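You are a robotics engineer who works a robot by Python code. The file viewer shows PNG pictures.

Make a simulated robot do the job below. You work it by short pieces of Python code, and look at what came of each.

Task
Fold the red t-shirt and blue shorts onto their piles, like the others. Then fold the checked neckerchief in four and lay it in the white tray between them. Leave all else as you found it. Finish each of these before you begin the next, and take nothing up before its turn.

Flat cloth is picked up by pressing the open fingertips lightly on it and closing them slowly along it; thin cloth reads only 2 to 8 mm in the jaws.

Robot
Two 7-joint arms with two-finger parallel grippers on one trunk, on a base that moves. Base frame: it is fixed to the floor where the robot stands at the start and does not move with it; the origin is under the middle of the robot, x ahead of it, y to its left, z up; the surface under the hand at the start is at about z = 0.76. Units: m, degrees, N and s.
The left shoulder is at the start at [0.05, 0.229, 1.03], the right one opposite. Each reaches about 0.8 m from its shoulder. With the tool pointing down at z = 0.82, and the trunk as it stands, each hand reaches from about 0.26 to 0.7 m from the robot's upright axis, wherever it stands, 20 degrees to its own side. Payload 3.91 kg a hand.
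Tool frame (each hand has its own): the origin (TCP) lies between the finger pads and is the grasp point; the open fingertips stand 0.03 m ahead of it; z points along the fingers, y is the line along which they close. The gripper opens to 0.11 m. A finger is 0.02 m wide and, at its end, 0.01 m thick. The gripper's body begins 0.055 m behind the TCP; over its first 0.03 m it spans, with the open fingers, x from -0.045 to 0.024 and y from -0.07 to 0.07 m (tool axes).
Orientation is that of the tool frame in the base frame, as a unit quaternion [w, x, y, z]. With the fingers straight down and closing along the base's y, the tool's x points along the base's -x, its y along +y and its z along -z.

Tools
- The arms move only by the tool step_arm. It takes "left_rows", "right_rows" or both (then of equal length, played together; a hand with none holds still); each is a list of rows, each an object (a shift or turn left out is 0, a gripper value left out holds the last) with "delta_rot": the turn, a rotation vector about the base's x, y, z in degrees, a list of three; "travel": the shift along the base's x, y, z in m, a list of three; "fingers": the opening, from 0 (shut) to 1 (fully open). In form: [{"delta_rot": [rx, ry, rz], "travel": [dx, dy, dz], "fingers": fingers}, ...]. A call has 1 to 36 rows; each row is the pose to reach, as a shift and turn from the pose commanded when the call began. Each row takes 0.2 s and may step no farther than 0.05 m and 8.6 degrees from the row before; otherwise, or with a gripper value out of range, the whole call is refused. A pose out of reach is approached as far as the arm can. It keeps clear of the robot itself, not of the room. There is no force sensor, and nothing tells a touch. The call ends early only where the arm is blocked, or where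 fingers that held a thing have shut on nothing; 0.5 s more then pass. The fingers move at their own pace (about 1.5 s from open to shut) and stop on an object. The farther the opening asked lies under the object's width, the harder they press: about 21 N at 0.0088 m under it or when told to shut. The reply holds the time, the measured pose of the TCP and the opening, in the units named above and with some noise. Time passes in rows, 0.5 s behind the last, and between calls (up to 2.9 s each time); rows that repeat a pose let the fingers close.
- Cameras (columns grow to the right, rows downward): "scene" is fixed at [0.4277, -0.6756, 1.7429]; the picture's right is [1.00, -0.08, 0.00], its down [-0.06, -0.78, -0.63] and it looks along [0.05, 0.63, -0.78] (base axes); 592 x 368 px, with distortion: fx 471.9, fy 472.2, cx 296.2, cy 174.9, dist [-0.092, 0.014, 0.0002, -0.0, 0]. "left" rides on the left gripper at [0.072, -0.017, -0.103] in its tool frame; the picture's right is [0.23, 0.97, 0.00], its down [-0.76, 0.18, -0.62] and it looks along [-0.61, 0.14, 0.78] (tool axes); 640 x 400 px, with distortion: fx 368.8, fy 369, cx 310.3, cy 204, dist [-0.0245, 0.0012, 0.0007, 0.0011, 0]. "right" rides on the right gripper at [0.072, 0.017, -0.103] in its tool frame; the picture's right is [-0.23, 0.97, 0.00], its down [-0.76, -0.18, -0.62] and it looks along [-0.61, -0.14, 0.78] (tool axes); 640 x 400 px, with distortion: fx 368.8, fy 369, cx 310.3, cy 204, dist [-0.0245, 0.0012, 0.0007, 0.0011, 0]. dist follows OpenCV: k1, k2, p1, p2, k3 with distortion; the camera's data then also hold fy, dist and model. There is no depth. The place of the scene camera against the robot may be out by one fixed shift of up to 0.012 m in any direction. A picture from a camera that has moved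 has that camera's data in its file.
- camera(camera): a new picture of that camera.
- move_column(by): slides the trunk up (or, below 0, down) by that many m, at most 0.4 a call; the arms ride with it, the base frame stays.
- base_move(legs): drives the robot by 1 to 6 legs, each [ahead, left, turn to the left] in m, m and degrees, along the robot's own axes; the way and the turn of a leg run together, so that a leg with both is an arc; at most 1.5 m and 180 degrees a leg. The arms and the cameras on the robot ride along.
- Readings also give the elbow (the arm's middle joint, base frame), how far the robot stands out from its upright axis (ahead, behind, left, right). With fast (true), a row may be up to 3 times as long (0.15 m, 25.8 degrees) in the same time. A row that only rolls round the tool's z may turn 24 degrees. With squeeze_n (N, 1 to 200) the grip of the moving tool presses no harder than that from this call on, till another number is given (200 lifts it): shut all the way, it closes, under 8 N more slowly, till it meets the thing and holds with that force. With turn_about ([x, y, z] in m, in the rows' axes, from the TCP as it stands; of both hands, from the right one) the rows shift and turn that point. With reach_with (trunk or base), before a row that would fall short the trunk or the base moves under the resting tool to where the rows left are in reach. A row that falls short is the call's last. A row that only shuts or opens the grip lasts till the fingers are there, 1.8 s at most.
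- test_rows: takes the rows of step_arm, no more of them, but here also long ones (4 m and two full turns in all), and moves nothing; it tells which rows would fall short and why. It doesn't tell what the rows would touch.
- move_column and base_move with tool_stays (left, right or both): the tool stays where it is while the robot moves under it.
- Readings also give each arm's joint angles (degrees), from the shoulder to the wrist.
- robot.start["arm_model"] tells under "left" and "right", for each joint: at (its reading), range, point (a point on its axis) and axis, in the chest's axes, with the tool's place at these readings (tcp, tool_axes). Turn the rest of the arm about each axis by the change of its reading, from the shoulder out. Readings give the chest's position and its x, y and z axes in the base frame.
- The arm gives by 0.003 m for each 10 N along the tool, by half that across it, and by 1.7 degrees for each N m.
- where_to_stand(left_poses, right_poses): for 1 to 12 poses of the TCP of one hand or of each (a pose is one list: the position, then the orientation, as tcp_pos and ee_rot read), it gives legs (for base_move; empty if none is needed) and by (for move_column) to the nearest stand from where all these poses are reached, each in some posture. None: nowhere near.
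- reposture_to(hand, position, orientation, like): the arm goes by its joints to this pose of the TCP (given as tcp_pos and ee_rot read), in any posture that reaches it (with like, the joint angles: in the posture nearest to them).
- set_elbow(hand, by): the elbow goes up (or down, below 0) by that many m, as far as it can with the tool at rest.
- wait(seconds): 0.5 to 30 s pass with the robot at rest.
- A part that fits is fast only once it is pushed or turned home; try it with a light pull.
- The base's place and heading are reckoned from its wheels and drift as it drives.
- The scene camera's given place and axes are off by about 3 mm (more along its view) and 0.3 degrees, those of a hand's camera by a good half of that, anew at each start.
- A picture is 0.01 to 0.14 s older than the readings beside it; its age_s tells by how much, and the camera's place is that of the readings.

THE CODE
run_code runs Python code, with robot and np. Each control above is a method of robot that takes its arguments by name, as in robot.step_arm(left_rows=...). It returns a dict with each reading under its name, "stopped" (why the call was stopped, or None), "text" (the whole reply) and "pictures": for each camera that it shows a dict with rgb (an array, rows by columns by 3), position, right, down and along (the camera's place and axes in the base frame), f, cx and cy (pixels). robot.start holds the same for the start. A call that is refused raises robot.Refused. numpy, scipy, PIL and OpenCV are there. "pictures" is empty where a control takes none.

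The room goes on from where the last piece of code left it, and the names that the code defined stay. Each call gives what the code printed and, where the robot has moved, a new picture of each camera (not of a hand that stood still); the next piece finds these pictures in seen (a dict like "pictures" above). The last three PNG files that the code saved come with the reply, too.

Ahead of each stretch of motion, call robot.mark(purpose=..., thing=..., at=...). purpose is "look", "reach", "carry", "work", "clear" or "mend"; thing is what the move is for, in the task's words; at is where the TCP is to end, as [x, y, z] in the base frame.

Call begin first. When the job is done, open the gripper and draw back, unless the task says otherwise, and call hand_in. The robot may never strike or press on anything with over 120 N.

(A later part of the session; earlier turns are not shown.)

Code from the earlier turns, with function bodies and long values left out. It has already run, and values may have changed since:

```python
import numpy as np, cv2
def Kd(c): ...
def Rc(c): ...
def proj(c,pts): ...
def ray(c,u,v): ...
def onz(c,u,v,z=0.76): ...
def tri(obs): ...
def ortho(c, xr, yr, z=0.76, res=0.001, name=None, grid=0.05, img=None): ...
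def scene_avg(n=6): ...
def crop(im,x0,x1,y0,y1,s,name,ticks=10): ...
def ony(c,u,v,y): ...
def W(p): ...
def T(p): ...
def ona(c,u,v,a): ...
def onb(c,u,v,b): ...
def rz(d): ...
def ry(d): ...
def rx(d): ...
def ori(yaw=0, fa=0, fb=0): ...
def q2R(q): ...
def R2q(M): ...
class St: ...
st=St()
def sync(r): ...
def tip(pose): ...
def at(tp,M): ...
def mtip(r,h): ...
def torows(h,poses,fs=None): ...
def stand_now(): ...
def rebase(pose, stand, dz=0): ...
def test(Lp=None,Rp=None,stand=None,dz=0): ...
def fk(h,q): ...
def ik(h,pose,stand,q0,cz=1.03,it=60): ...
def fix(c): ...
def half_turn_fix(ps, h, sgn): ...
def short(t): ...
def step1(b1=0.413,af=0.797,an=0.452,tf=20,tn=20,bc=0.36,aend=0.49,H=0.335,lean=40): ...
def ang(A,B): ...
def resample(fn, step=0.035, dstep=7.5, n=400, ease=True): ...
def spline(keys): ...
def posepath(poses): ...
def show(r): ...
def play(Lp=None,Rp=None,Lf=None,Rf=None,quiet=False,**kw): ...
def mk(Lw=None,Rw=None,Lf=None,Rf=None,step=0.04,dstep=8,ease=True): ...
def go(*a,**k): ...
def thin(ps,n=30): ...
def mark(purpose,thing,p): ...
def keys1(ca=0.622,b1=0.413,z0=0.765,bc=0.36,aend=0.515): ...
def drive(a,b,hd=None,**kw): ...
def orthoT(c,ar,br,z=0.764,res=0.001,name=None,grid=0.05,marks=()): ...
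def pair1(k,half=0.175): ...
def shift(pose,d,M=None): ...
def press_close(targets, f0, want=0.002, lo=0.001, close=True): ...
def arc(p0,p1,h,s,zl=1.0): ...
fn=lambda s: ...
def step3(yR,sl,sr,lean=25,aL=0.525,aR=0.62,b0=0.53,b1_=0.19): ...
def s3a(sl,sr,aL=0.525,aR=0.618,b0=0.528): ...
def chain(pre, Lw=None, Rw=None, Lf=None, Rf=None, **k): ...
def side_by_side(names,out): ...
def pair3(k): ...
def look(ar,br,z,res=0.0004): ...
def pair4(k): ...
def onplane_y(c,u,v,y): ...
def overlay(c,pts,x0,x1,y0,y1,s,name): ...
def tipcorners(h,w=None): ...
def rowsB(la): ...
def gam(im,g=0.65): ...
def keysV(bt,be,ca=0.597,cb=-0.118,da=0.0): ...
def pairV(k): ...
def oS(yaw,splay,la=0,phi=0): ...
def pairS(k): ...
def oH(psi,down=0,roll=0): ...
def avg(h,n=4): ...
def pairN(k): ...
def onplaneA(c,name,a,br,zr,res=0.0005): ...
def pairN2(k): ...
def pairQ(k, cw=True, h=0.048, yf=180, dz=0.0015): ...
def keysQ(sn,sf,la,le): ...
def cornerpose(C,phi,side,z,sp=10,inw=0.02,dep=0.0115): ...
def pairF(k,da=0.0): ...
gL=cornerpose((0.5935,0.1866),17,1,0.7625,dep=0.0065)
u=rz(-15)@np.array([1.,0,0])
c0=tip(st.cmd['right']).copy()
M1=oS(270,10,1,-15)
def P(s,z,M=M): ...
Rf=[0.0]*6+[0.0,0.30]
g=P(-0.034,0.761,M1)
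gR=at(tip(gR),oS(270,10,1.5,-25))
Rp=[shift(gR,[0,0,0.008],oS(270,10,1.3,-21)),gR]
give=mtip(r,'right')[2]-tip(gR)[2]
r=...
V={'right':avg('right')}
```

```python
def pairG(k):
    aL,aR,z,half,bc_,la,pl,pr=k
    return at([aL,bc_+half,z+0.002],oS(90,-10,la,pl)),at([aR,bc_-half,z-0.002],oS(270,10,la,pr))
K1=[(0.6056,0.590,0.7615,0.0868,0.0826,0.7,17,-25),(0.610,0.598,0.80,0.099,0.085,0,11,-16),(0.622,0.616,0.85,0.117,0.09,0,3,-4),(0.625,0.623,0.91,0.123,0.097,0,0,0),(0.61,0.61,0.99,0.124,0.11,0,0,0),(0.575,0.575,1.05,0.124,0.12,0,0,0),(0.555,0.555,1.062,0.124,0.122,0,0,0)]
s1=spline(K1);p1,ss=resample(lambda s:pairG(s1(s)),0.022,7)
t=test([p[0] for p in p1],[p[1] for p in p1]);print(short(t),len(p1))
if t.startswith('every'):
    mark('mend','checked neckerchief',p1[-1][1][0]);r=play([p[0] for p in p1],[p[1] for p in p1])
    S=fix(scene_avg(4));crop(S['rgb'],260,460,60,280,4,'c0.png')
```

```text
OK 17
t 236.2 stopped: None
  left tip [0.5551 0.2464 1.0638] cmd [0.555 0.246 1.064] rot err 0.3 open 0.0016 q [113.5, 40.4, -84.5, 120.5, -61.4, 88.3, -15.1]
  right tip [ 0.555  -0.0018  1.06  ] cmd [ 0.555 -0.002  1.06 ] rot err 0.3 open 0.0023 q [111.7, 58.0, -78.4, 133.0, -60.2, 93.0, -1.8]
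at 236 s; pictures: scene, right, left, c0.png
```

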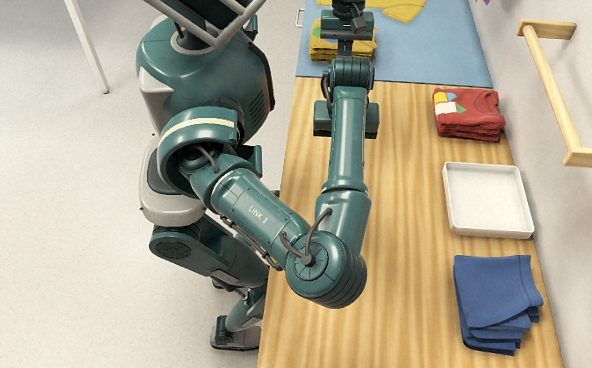

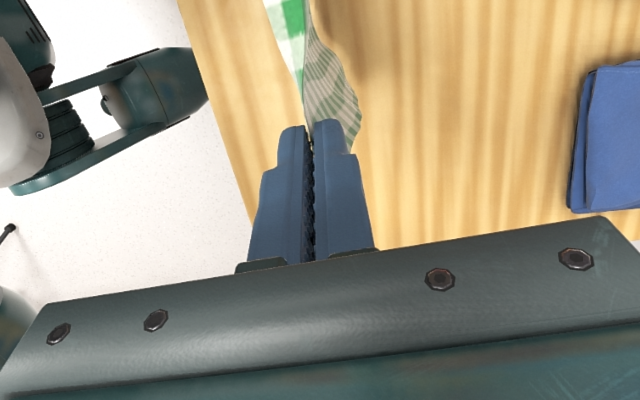

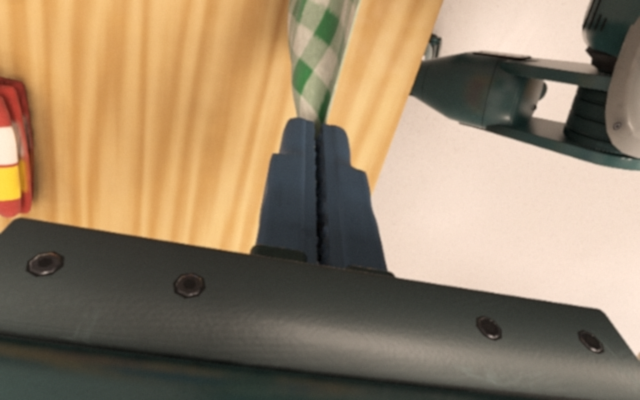

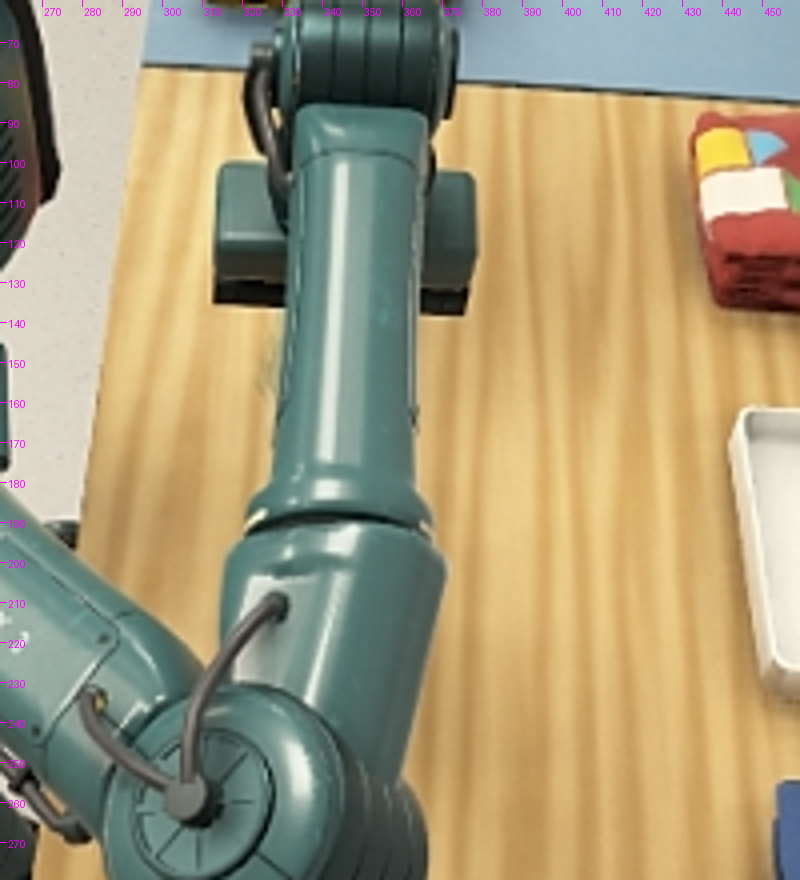

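```python
def pairH(k):
    a,z,half,bc_,la,da=k
    return pairG((a+da,a-da,z,half,bc_,la,0,0))
K2=[(0.555,1.062,0.124,0.122,0,0),(0.561,1.03,0.124,0.122,0,0),(0.605,1.0,0.124,0.122,0,0),(0.665,0.965,0.124,0.122,0,0),(0.72,0.925,0.124,0.122,0,0),(0.757,0.885,0.124,0.122,3,0),(0.765,0.856,0.124,0.122,8,0)]
s2=spline(K2);p2,ss=resample(lambda s:pairH(s2(s)),0.02,7)
t=test([p[0] for p in p2],[p[1] for p in p2]);print(short(t),len(p2))
a=robot.camera(camera='right')['pictures']['right']['rgb'];b=robot.camera(camera='right')['pictures']['right']['rgb'];print('motion',np.mean(np.abs(a[:120,270:380].astype(float)-b[:120,270:380])))
if t.startswith('every'):
    mark('work','checked neckerchief',p2[-1][1][0]);r=play([p[0] for p in p2],[p[1] for p in p2])
    o=look((0.50,0.84),(-0.08,0.32),0.763,0.0005)
    orthoT(o['scene'],(0.50,0.84),(-0.08,0.32),z=0.763,res=0.0005,name='s1.png',grid=0.02)
```

```text
OK 17
motion 2.9771969696969696
t 242.8 stopped: None
  left tip [0.7648 0.2471 0.8583] cmd [0.765 0.246 0.858] rot err 0.1 open 0.0016 q [89.0, 24.6, -99.0, 83.2, -89.3, 67.8, -40.5]
  right tip [ 0.7653 -0.0018  0.8538] cmd [ 0.765 -0.002  0.854] rot err 0.3 open 0.0023 q [85.9, 48.8, -95.7, 101.0, -96.3, 69.2, -29.5]
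at 243 s; pictures: scene, right, left, right.png, o0.png, s1.png
```

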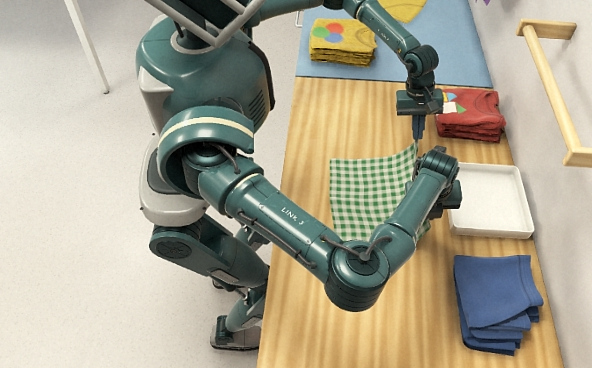

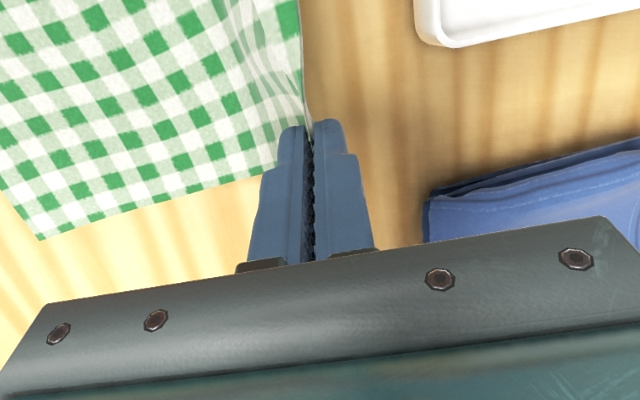

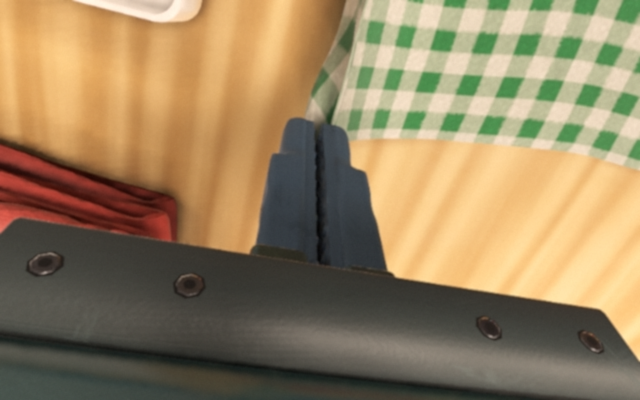

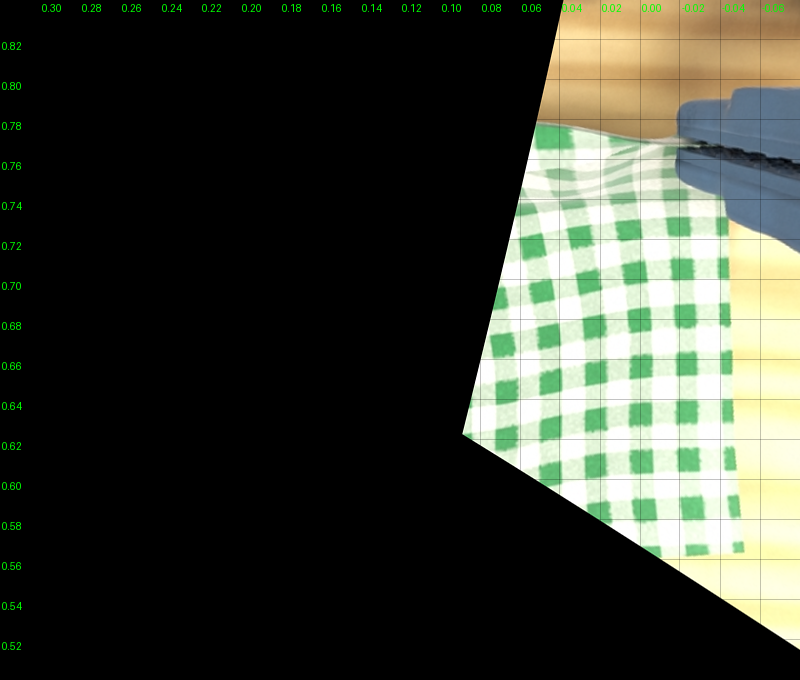

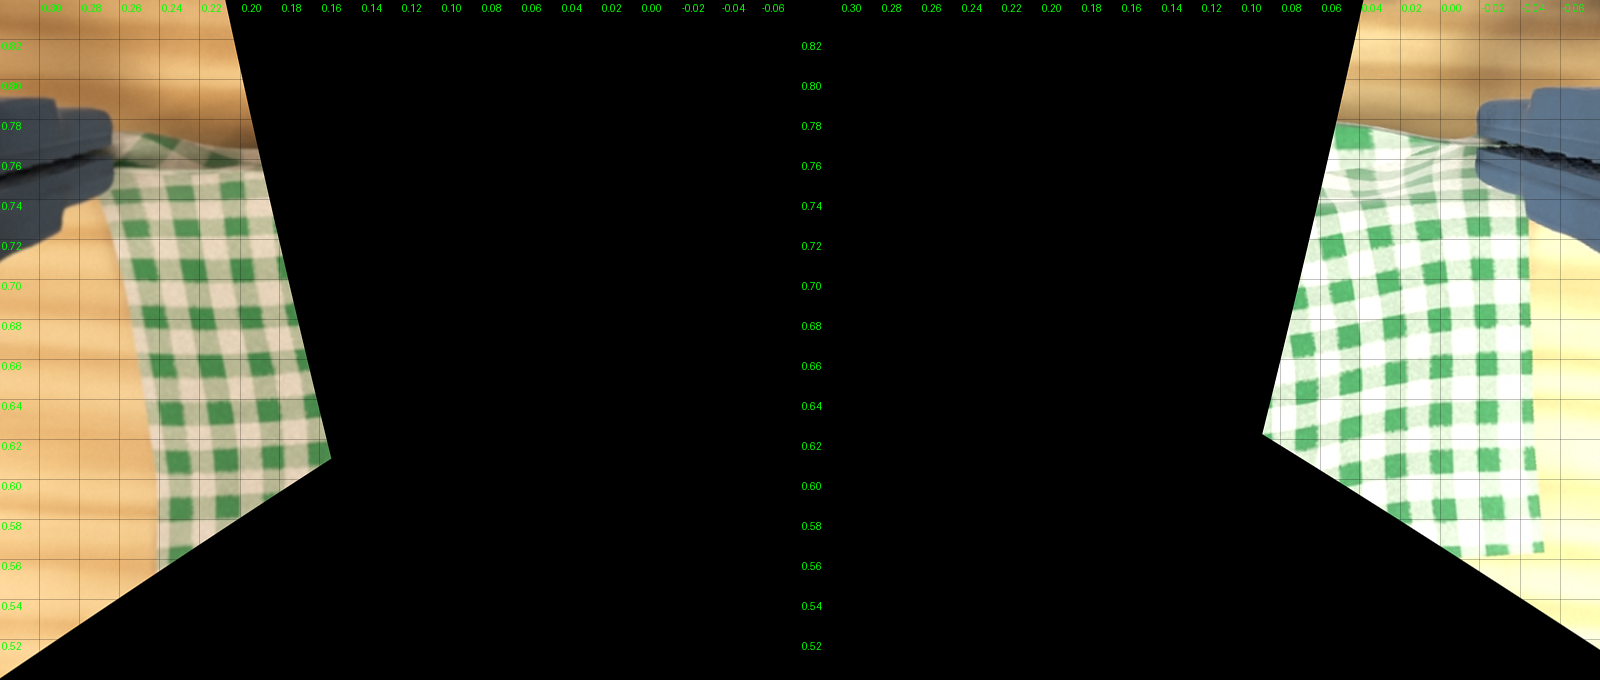

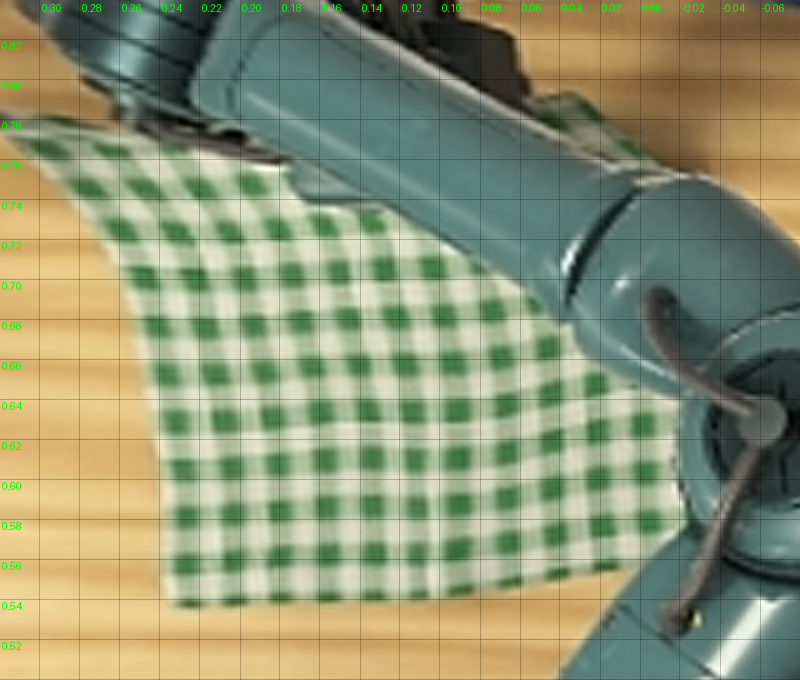

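```python
def pairI(k):
    a,z,half,bc_,la,da,ph=k
    return pairG((a+da,a-da,z,half,bc_,la,ph,ph))
K3=[(0.765,0.856,0.124,0.122,8,0,0),(0.728,0.838,0.124,0.109,14,-0.007,3),(0.675,0.825,0.1245,0.102,21,-0.011,4.5),(0.63,0.811,0.1245,0.098,27,-0.0125,4.5),(0.60,0.796,0.1245,0.096,30,-0.013,4.5)]
s3=spline(K3);p3,ss=resample(lambda s:pairI(s3(s)),0.018,7)
pe=pairI((0.575,0.774,0.1245,0.094,32,-0.013,4.5));pe2=pairI((0.535,0.79,0.1245,0.092,32,-0.013,4.5))
t=test([p[0] for p in p3+[pe,pe2]],[p[1] for p in p3+[pe,pe2]]);print(short(t),len(p3))
if t.startswith('every'):
    mark('work','checked neckerchief',pe[1][0]);r=play([p[0] for p in p3],[p[1] for p in p3])
    o=look((0.48,0.78),(-0.10,0.30),0.763,0.0005)
    orthoT(o['scene'],(0.48,0.78),(-0.10,0.30),z=0.763,res=0.0005,name='s1.png',grid=0.02)
```

```text
right hand would fall short: row 14, 15 (row 14: joint 4, 5 at its end ; short by 0.019 m and 1.0 degrees 13
at 243 s; pictures: scene
```

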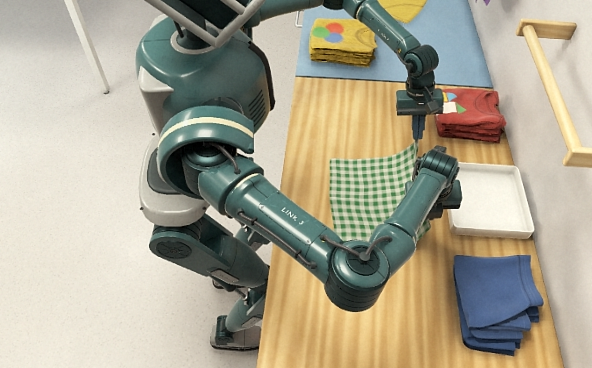

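```python
def pairV(k,nearL=True):
    # ca,cb,z,h,sn,sf,lean(fingers toward -b),phi
    ca,cb,z,h,sn,sf,le,ph=k
    Q=rz(ph)@rx(-le);e=rz(ph)@np.array([h,0,0]);c=np.array([ca,cb,z]);u=np.array([0,0,0.0015])
    near=at(c-e+(u if nearL else -u),Q@ori(180,sn));far=at(c+e-(u if nearL else -u),Q@ori(180,-sf))
    return (near,far) if nearL else (far,near)
print(stand_now())
for a0,b0 in ((0.55,-0.05),(0.59,-0.04),(0.61,-0.03)):
  for la in (15,25):
    P=[pairI((a0+0.08,0.81,0.1245,b0+0.146,la,-0.01,3)),pairI((a0+0.025,0.774,0.1245,b0+0.144,la,-0.01,3)),pairI((a0-0.005,0.80,0.1245,b0+0.144,la-5,-0.01,3))]
    print(a0,la,'end1',short(test([p[0] for p in P],[p[1] for p in P])))
  for nearL in (True,False):
    ca=a0+0.01+0.074
    P0=[pairI((a0+0.03,0.85,0.1245,b0+0.144,0,0,0))]
    if nearL: P1=[(at([ca-0.06,0.15,0.86],ori(170,10)),at([ca+0.05,-0.03,0.86],ori(200,-8)))]
    else: P1=[(at([ca+0.06,0.17,0.86],ori(170,-8)),at([ca-0.06,-0.03,0.86],ori(190,10)))]
    K=[(ca,b0+0.012,0.80,0.055,12,10,0,3),(ca,b0+0.012,0.762,0.055,12,10,0,3),(ca,b0+0.08,0.86,0.055,12,10,5,3),(ca,b0+0.2,0.83,0.055,12,10,12,3),(ca,b0+0.275,0.775,0.055,12,10,20,3),(ca,b0+0.31,0.80,0.055,12,10,20,3)]
    P=P0+P1+[pairV(k,nearL) for k in K]
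    print(a0,b0,nearL,short(test([p[0] for p in P],[p[1] for p in P])))
```

```text
(np.float64(0.24267480055775809), np.float64(0.11913161282485993), np.float64(8.3))
0.55 15 end1 OK
0.55 25 end1 right hand would fall short: row 3 (row 3: joint 4 at its end ; short by 0.029 m and 4.0 degrees
0.55 -0.05 True right hand would fall short: row 8 (row 8: joint 2 at its end ; short by 0.016 m and 0.0 degrees
0.55 -0.05 False left hand would fall short: row 3, 4, 5 (row 3: joint 2 at its end ; short by 0.044 m and 2.0 degrees
0.59 15 end1 OK
0.59 25 end1 OK
0.59 -0.04 True right hand would fall short: row 7, 8 (row 7: joint 2 at its end ; short by 0.018 m and 1.0 degrees
0.59 -0.04 False left hand would fall short: row 3, 4, 5 (row 3: joint 2 at its end ; short by 0.068 m and 5.0 degrees
0.61 15 end1 OK
0.61 25 end1 OK
0.61 -0.03 True right hand would fall short: row 7, 8 (row 7: joint 2 at its end ; short by 0.041 m and 3.0 degrees
0.61 -0.03 False left hand would fall short: row 3, 4, 5 (row 3: joint 2 at its end ; short by 0.081 m and 5.0 degrees
at 243 s; pictures: scene
```

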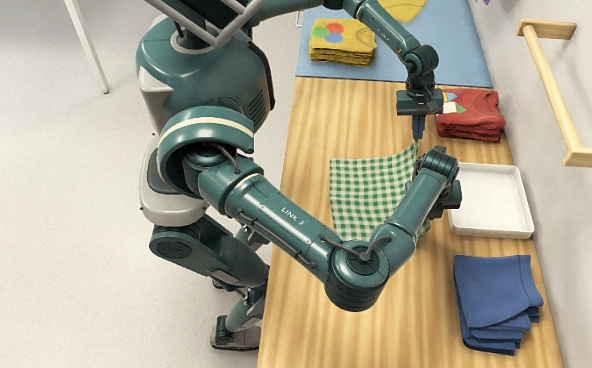

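```python
K3=[(0.765,0.856,0.124,0.122,8,0,0),(0.728,0.838,0.124,0.109,12,-0.007,3),(0.675,0.825,0.1245,0.102,16,-0.011,4.5),(0.63,0.811,0.1245,0.098,18,-0.0125,4.5),(0.60,0.796,0.1245,0.096,18,-0.013,4.5)]
s3=spline(K3);p3,ss=resample(lambda s:pairI(s3(s)),0.018,7)
pe=pairI((0.575,0.774,0.1245,0.094,18,-0.013,4.5));pe2=pairI((0.555,0.80,0.1245,0.092,12,-0.013,4.5))
t=test([p[0] for p in p3+[pe,pe2]],[p[1] for p in p3+[pe,pe2]]);print(short(t),len(p3))
if t.startswith('every'):
    mark('work','checked neckerchief',pe[1][0]);r=play([p[0] for p in p3],[p[1] for p in p3])
    o=look((0.48,0.78),(-0.10,0.30),0.763,0.0005)
    orthoT(o['scene'],(0.48,0.78),(-0.10,0.30),z=0.763,res=0.0005,name='s1.png',grid=0.02)
```

```text
OK 12
t 245.7 stopped: None
  left tip [0.5868 0.2213 0.7977] cmd [0.587  0.2205 0.798 ] rot err 0.2 open 0.0016 q [82.9, 33.7, -110.7, 128.4, -130.7, 67.2, 9.9]
  right tip [ 0.6131 -0.0282  0.7941] cmd [ 0.613  -0.0285  0.794 ] rot err 0.2 open 0.0023 q [74.7, 65.8, -105.6, 137.1, -134.0, 62.8, -5.9]
at 246 s; pictures: scene, right, left, right.png, o0.png, s1.png
```

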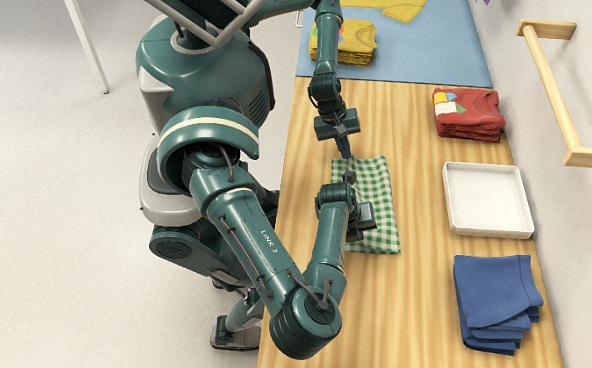

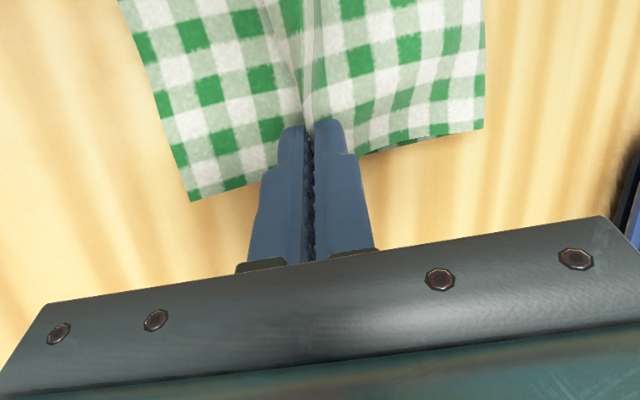

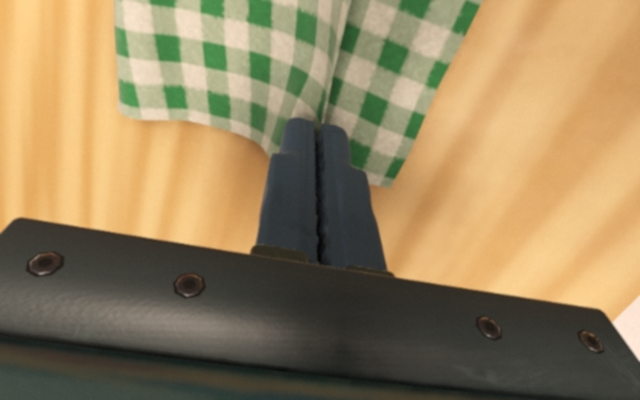

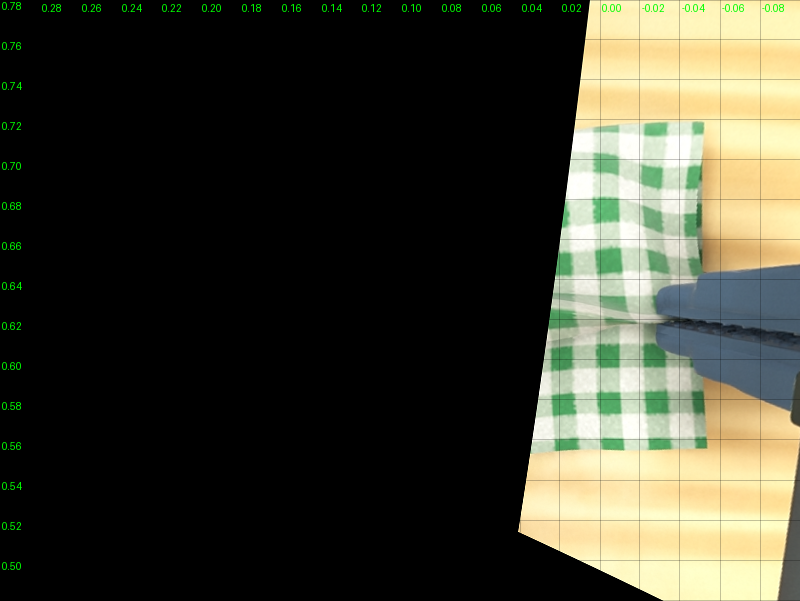

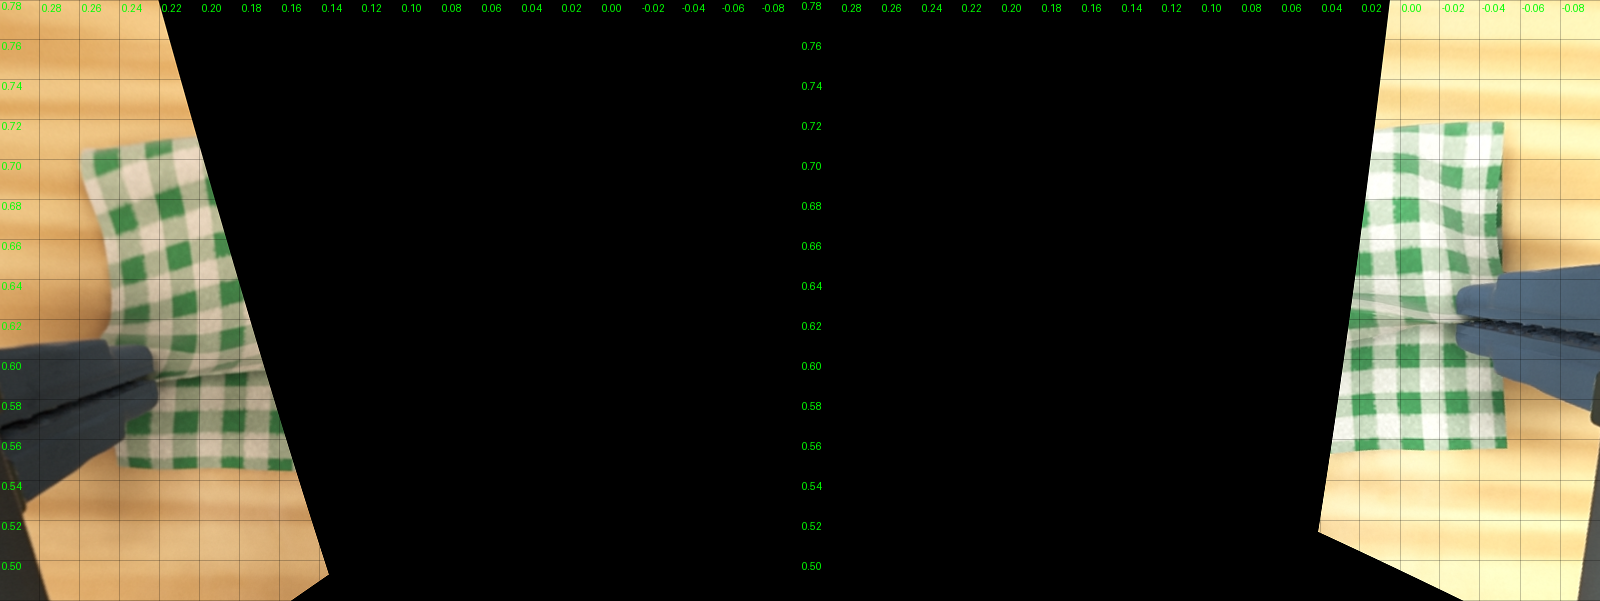

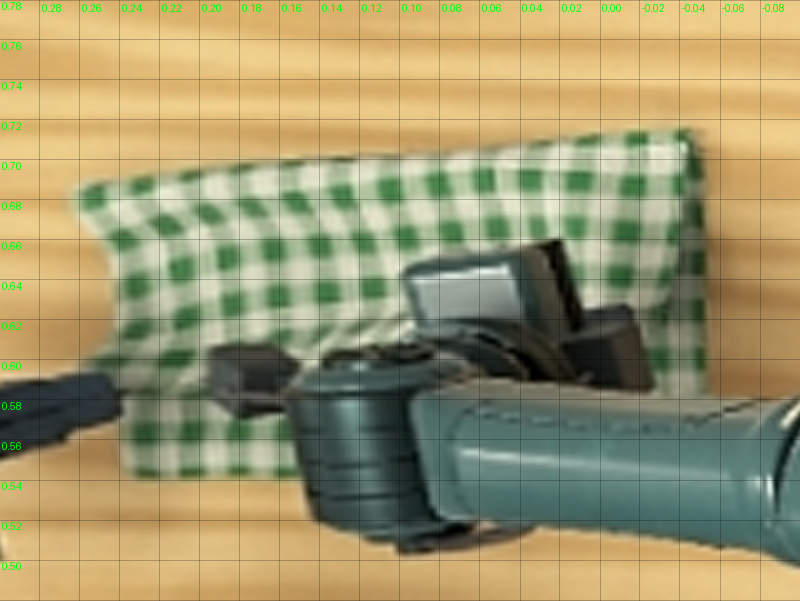

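```python
K4=[(0.60,0.796,0.1245,0.096,18,-0.013,4.5),(0.582,0.783,0.1245,0.0955,18,-0.009,3.5),(0.5725,0.771,0.1245,0.095,18,-0.0065,2.5)]
s4=spline(K4);p4,ss=resample(lambda s:pairI(s4(s)),0.012,7)
t=test([p[0] for p in p4],[p[1] for p in p4]);print(short(t),len(p4))
if t.startswith('every'):
    r=play([p[0] for p in p4],[p[1] for p in p4])
    V={h:avg(h) for h in('left','right')}
    orthoT(V['left'],(0.52,0.72),(0.14,0.28),z=0.765,name='/tmp/a.png',res=0.00025,grid=0.01)
    orthoT(V['right'],(0.52,0.72),(-0.085,0.055),z=0.763,name='/tmp/b.png',res=0.00025,grid=0.01)
    side_by_side(['/tmp/a.png','/tmp/b.png'],'o0.png')
    orthoT(fix(scene_avg(4)),(0.48,0.78),(-0.10,0.30),z=0.763,res=0.0005,name='s1.png',grid=0.02)
```

```text
OK 5
t 247.2 stopped: None
  left tip [0.5657 0.2203 0.7729] cmd [0.566  0.2195 0.773 ] rot err 0.1 open 0.0016 q [78.9, 33.8, -113.4, 129.6, -137.2, 66.6, 11.1]
  right tip [ 0.5786 -0.0294  0.7687] cmd [ 0.579  -0.0295  0.769 ] rot err 0.3 open 0.0023 q [67.7, 65.4, -108.0, 140.1, -145.5, 64.2, 2.3]
at 247 s; pictures: scene, right, left, b.png, o0.png, s1.png
```

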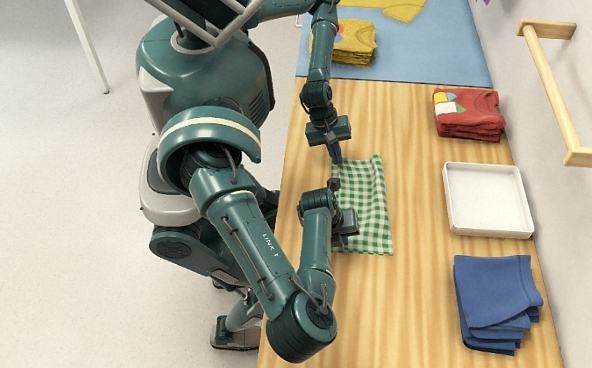

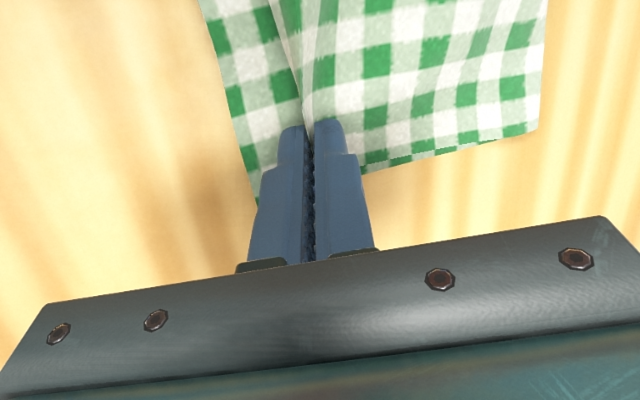

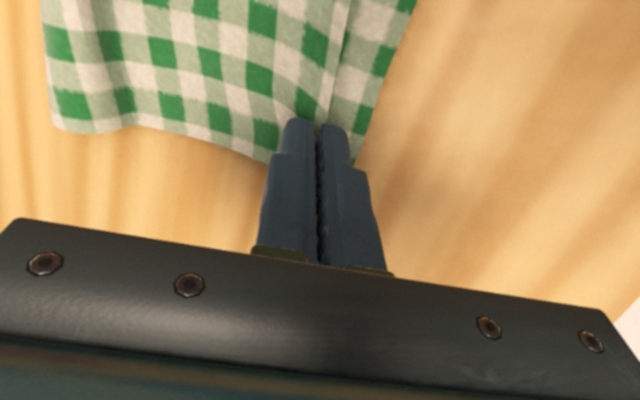

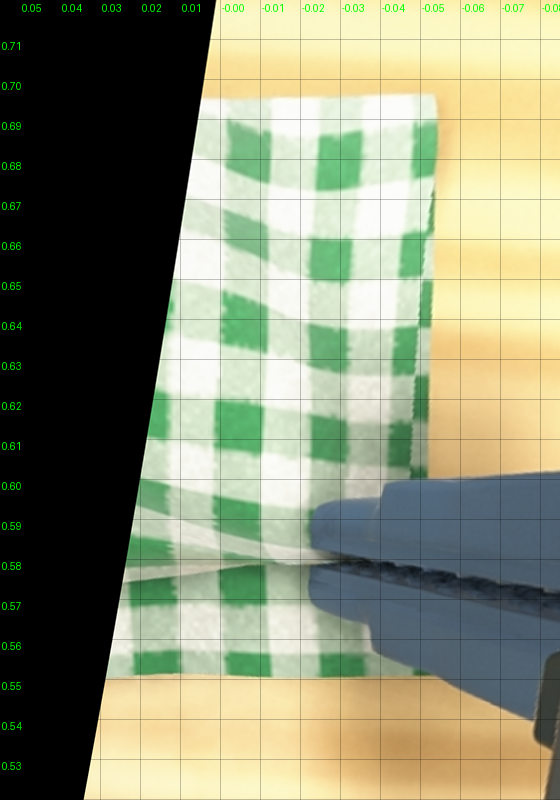

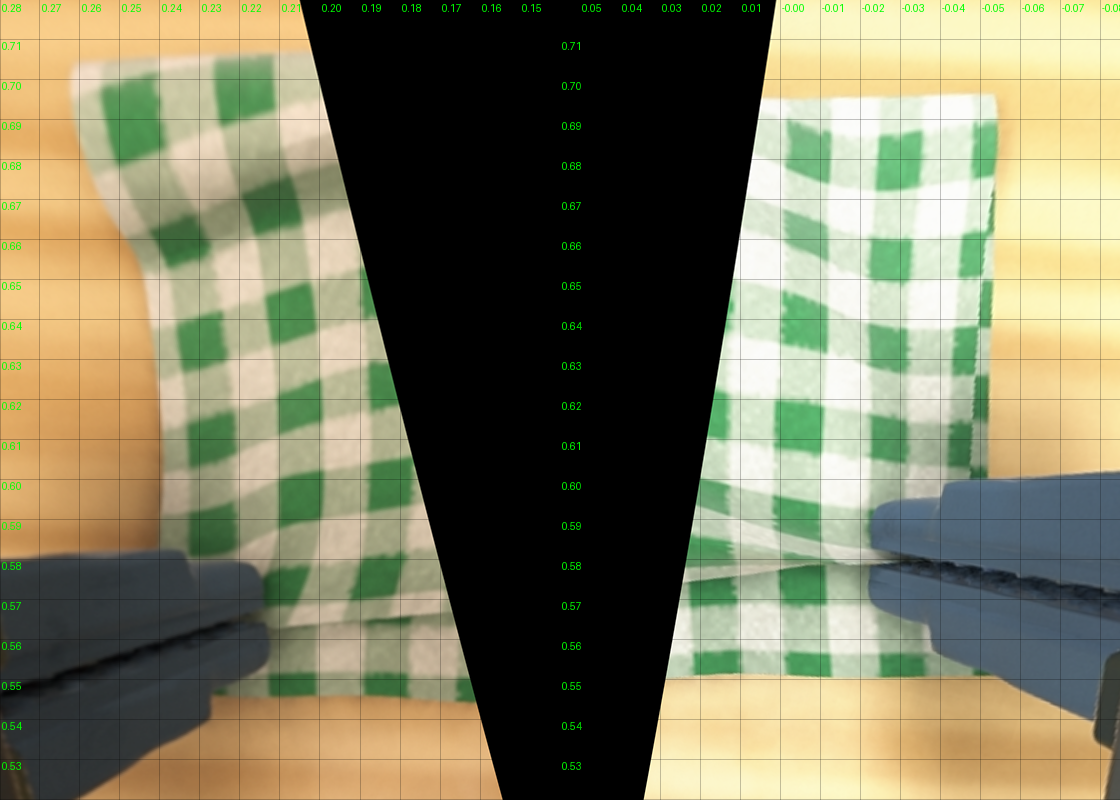

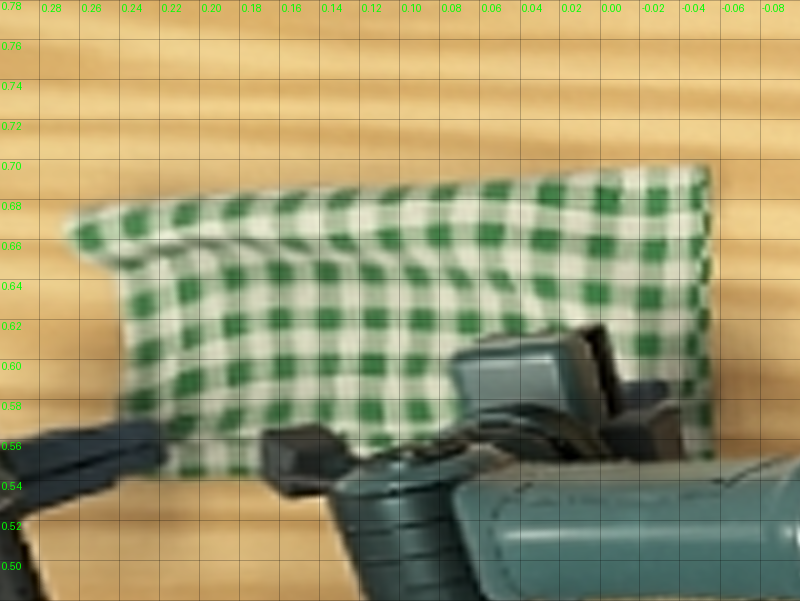

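```python
pl,pr=st.cmd['left'],st.cmd['right']
ds=np.array([[0,0,0.0005],[-0.001,0,0.003],[-0.004,0,0.010],[-0.007,0,0.022],[-0.004,0,0.042],[0.006,0,0.06]]);fs=[0.13,0.2,0.25,0.28,0.3,0.3];las=[18,17,15,12,9,6]
Lp=[shift(pl,d,oS(90,-10,l,2.5)) for d,l in zip(ds,las)];Rp=[shift(pr,d,oS(270,10,l,2.5)) for d,l in zip(ds,las)]
t=test(Lp,Rp);print(short(t))
if t.startswith('every'):
    mark('clear','checked neckerchief',Rp[-1][0]);r=play(Lp,Rp,fs,fs)
    V={h:avg(h) for h in('left','right')}
    orthoT(V['left'],(0.52,0.72),(0.14,0.28),z=0.765,name='/tmp/a.png',res=0.00025,grid=0.01)
    orthoT(V['right'],(0.52,0.72),(-0.085,0.055),z=0.763,name='/tmp/b.png',res=0.00025,grid=0.01)
    side_by_side(['/tmp/a.png','/tmp/b.png'],'o0.png')
    orthoT(fix(scene_avg(4)),(0.48,0.78),(-0.10,0.30),z=0.763,res=0.0005,name='s1.png',grid=0.02)
```

```text
OK
t 249.2 stopped: None
  left tip [0.572  0.2202 0.8334] cmd [0.572  0.2195 0.833 ] rot err 0.2 open 0.0338 q [89.1, 34.6, -106.0, 126.1, -106.6, 66.9, -1.7]
  right tip [ 0.5848 -0.0293  0.829 ] cmd [ 0.585  -0.0295  0.829 ] rot err 0.3 open 0.0313 q [81.4, 66.4, -101.8, 138.3, -111.7, 68.8, -9.9]
at 249 s; pictures: scene, right, left, b.png, o0.png, s1.png
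```

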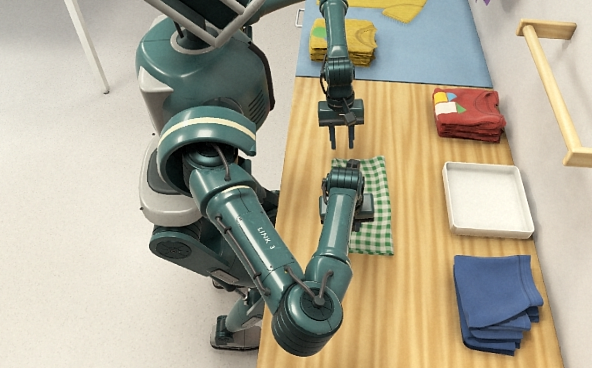

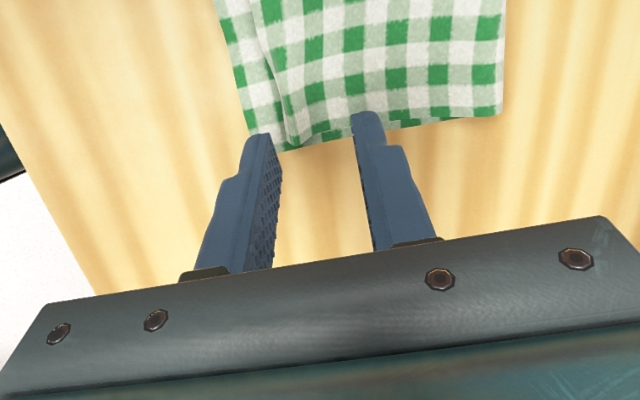

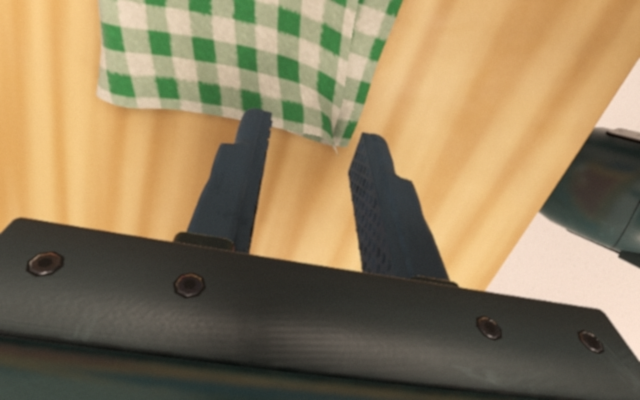

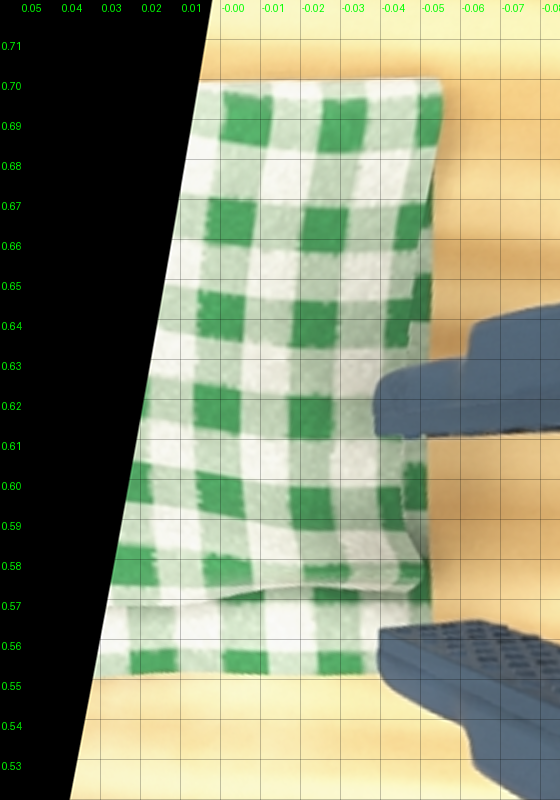

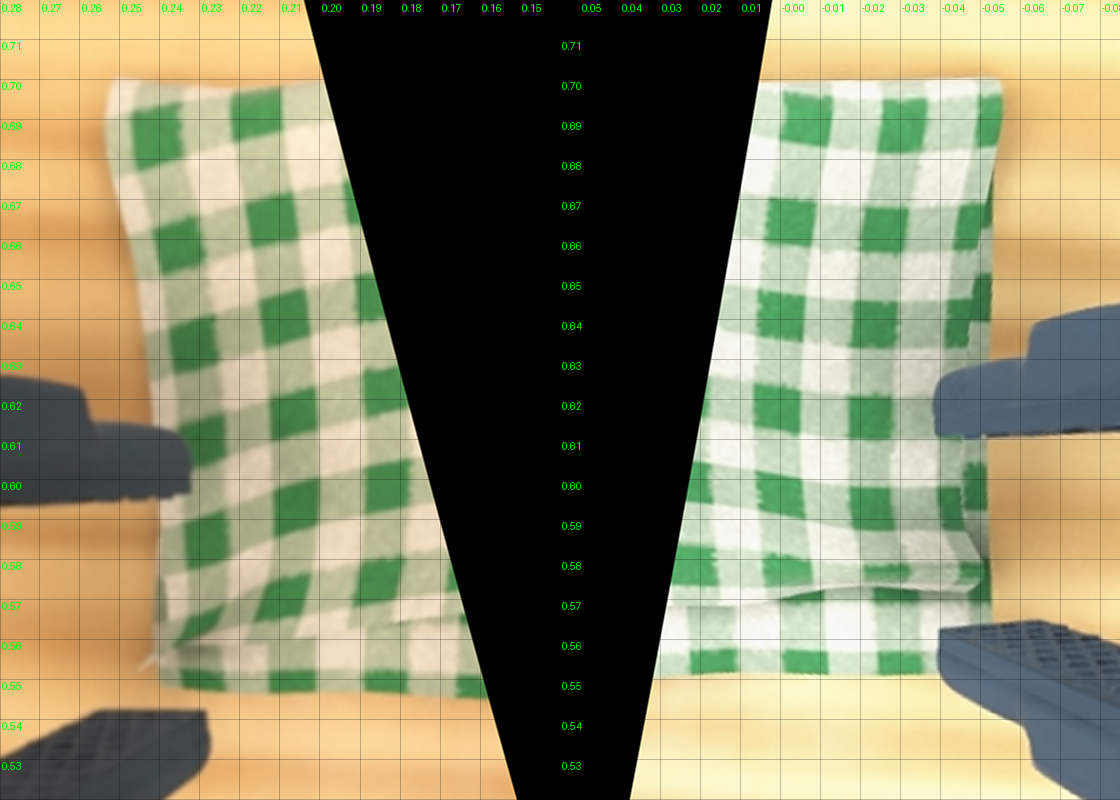

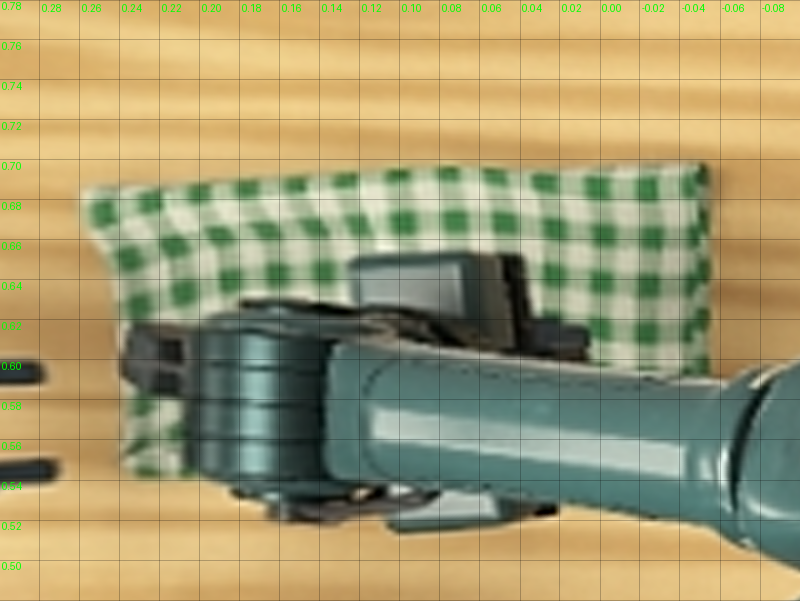

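```python
V={h:avg(h) for h in('left','right')}
crop(V['left']['rgb'],260,420,0,170,5,'/tmp/a.png');crop(V['right']['rgb'],200,360,0,170,5,'/tmp/b.png');side_by_side(['/tmp/a.png','/tmp/b.png'],'c0.png')
for h in V: print(h,T(V[h]['position']).round(3))
```

```text
left [0.575 0.173 0.979]
right [0.584 0.019 0.974]
at 249 s; pictures: a.png, b.png, c0.png
```

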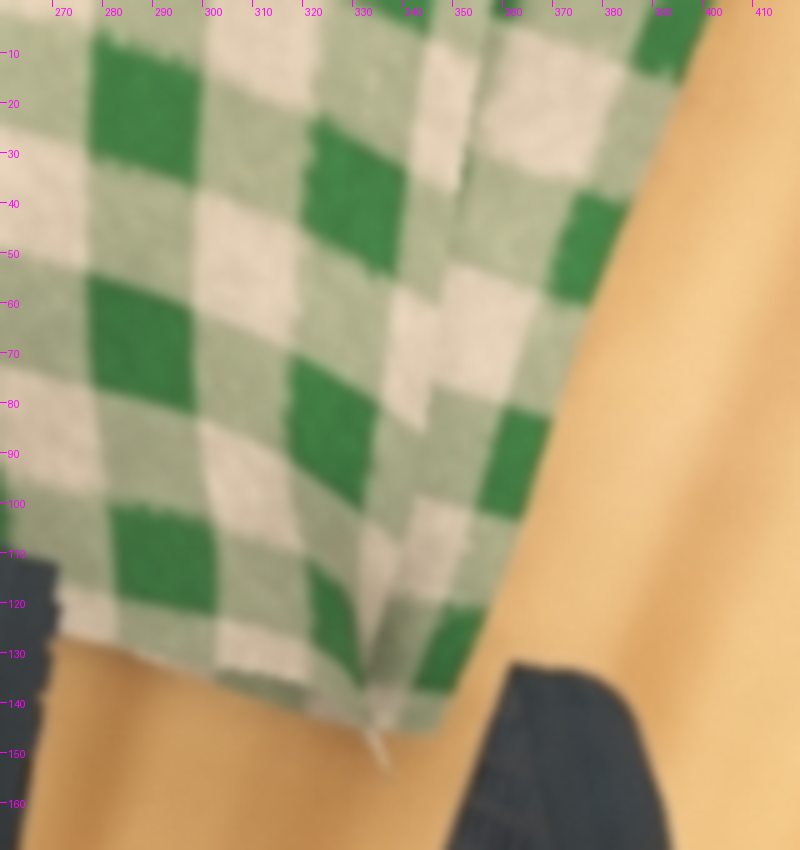

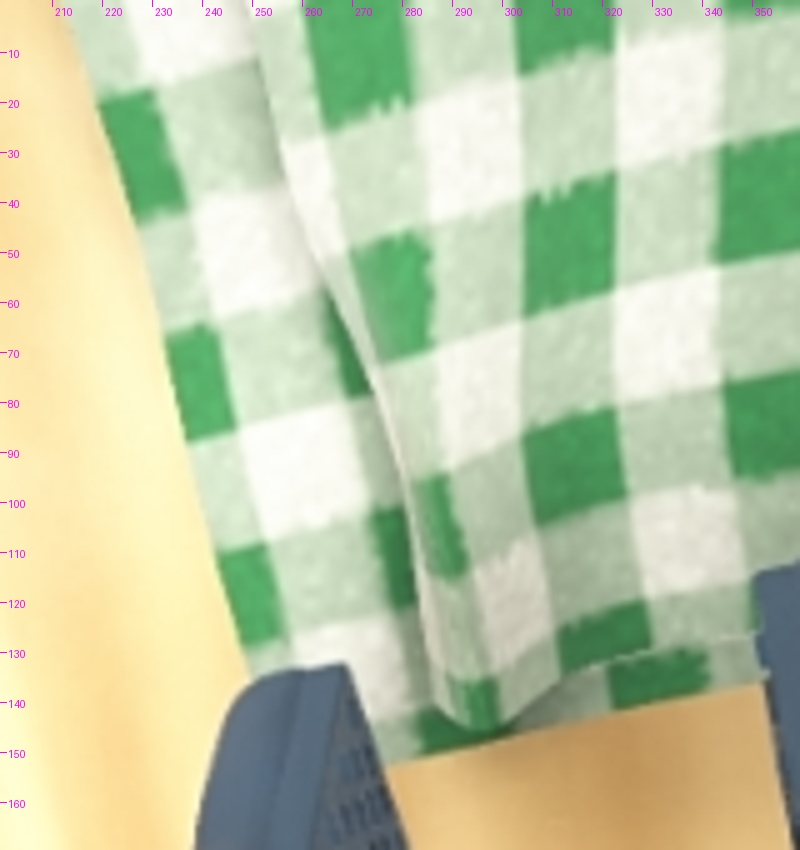

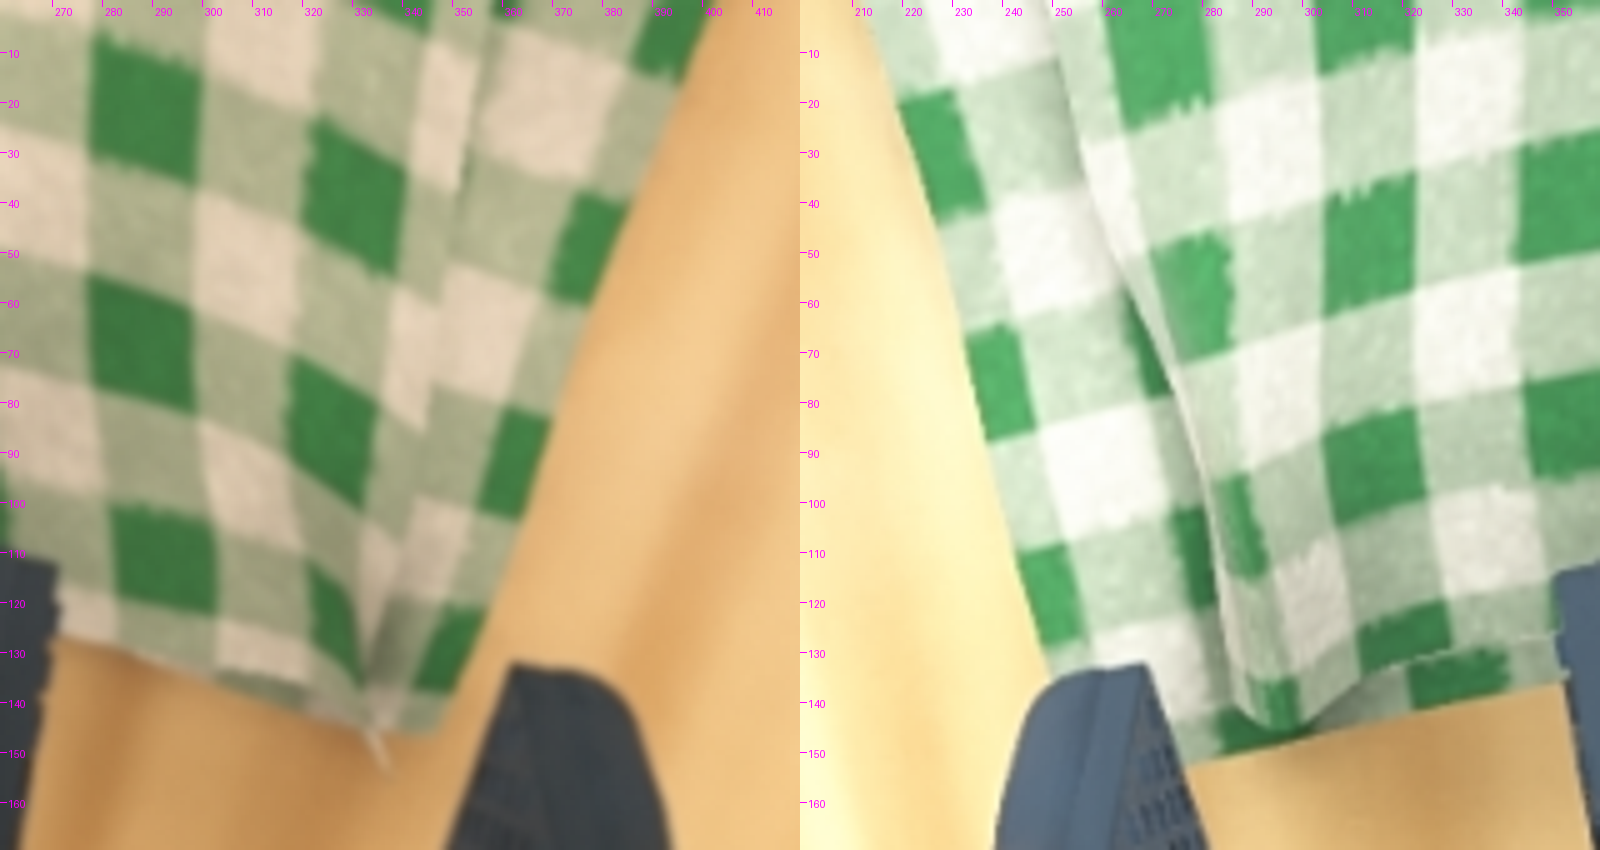

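```python
kg=(0.637,-0.039,0.7612,0.043,17,11,-4.5,0)
hov=pairV((0.637,-0.039,0.797,0.043,17,11,-4.5,0));g2=pairV(kg)
Lw=[at([0.575,0.17,0.845],oS(115,-7,9,0)),at([0.585,0.05,0.835],oS(158,0,15,0)),hov[0]]
Rw=[at([0.635,-0.04,0.84],oS(238,8,-3,0)),at([0.68,-0.042,0.825],oS(198,6,-10,0)),hov[1]]
m=mk(Lw,Rw,0.345,0.345,step=0.035)
print(len(m['Lp']),short(test(m['Lp']+[g2[0]],m['Rp']+[g2[1]])))
K5=[kg,(0.637,-0.03,0.80,0.043,17,11,0,0),(0.637,0.02,0.855,0.043,17,11,4,0),(0.637,0.075,0.865,0.043,17,11,8,0),(0.637,0.13,0.835,0.043,17,11,15,0),(0.637,0.175,0.795,0.043,17,11,22,0),(0.637,0.192,0.777,0.043,17,11,25,0),(0.637,0.21,0.80,0.043,17,11,18,0)]
P=[pairV(k) for k in K5]
print(short(test(thin(m['Lp'],6)+[p[0] for p in P],thin(m['Rp'],6)+[p[1] for p in P])))
```

```text
14 left hand would fall short: row 15 (row 15: the arm would meet the robot's body; short by 0.013 m and 0.0 degrees
left hand would fall short: row 7 (row 7: the arm would meet the robot's body; short by 0.013 m and 0.0 degrees
at 249 s; pictures: scene
```

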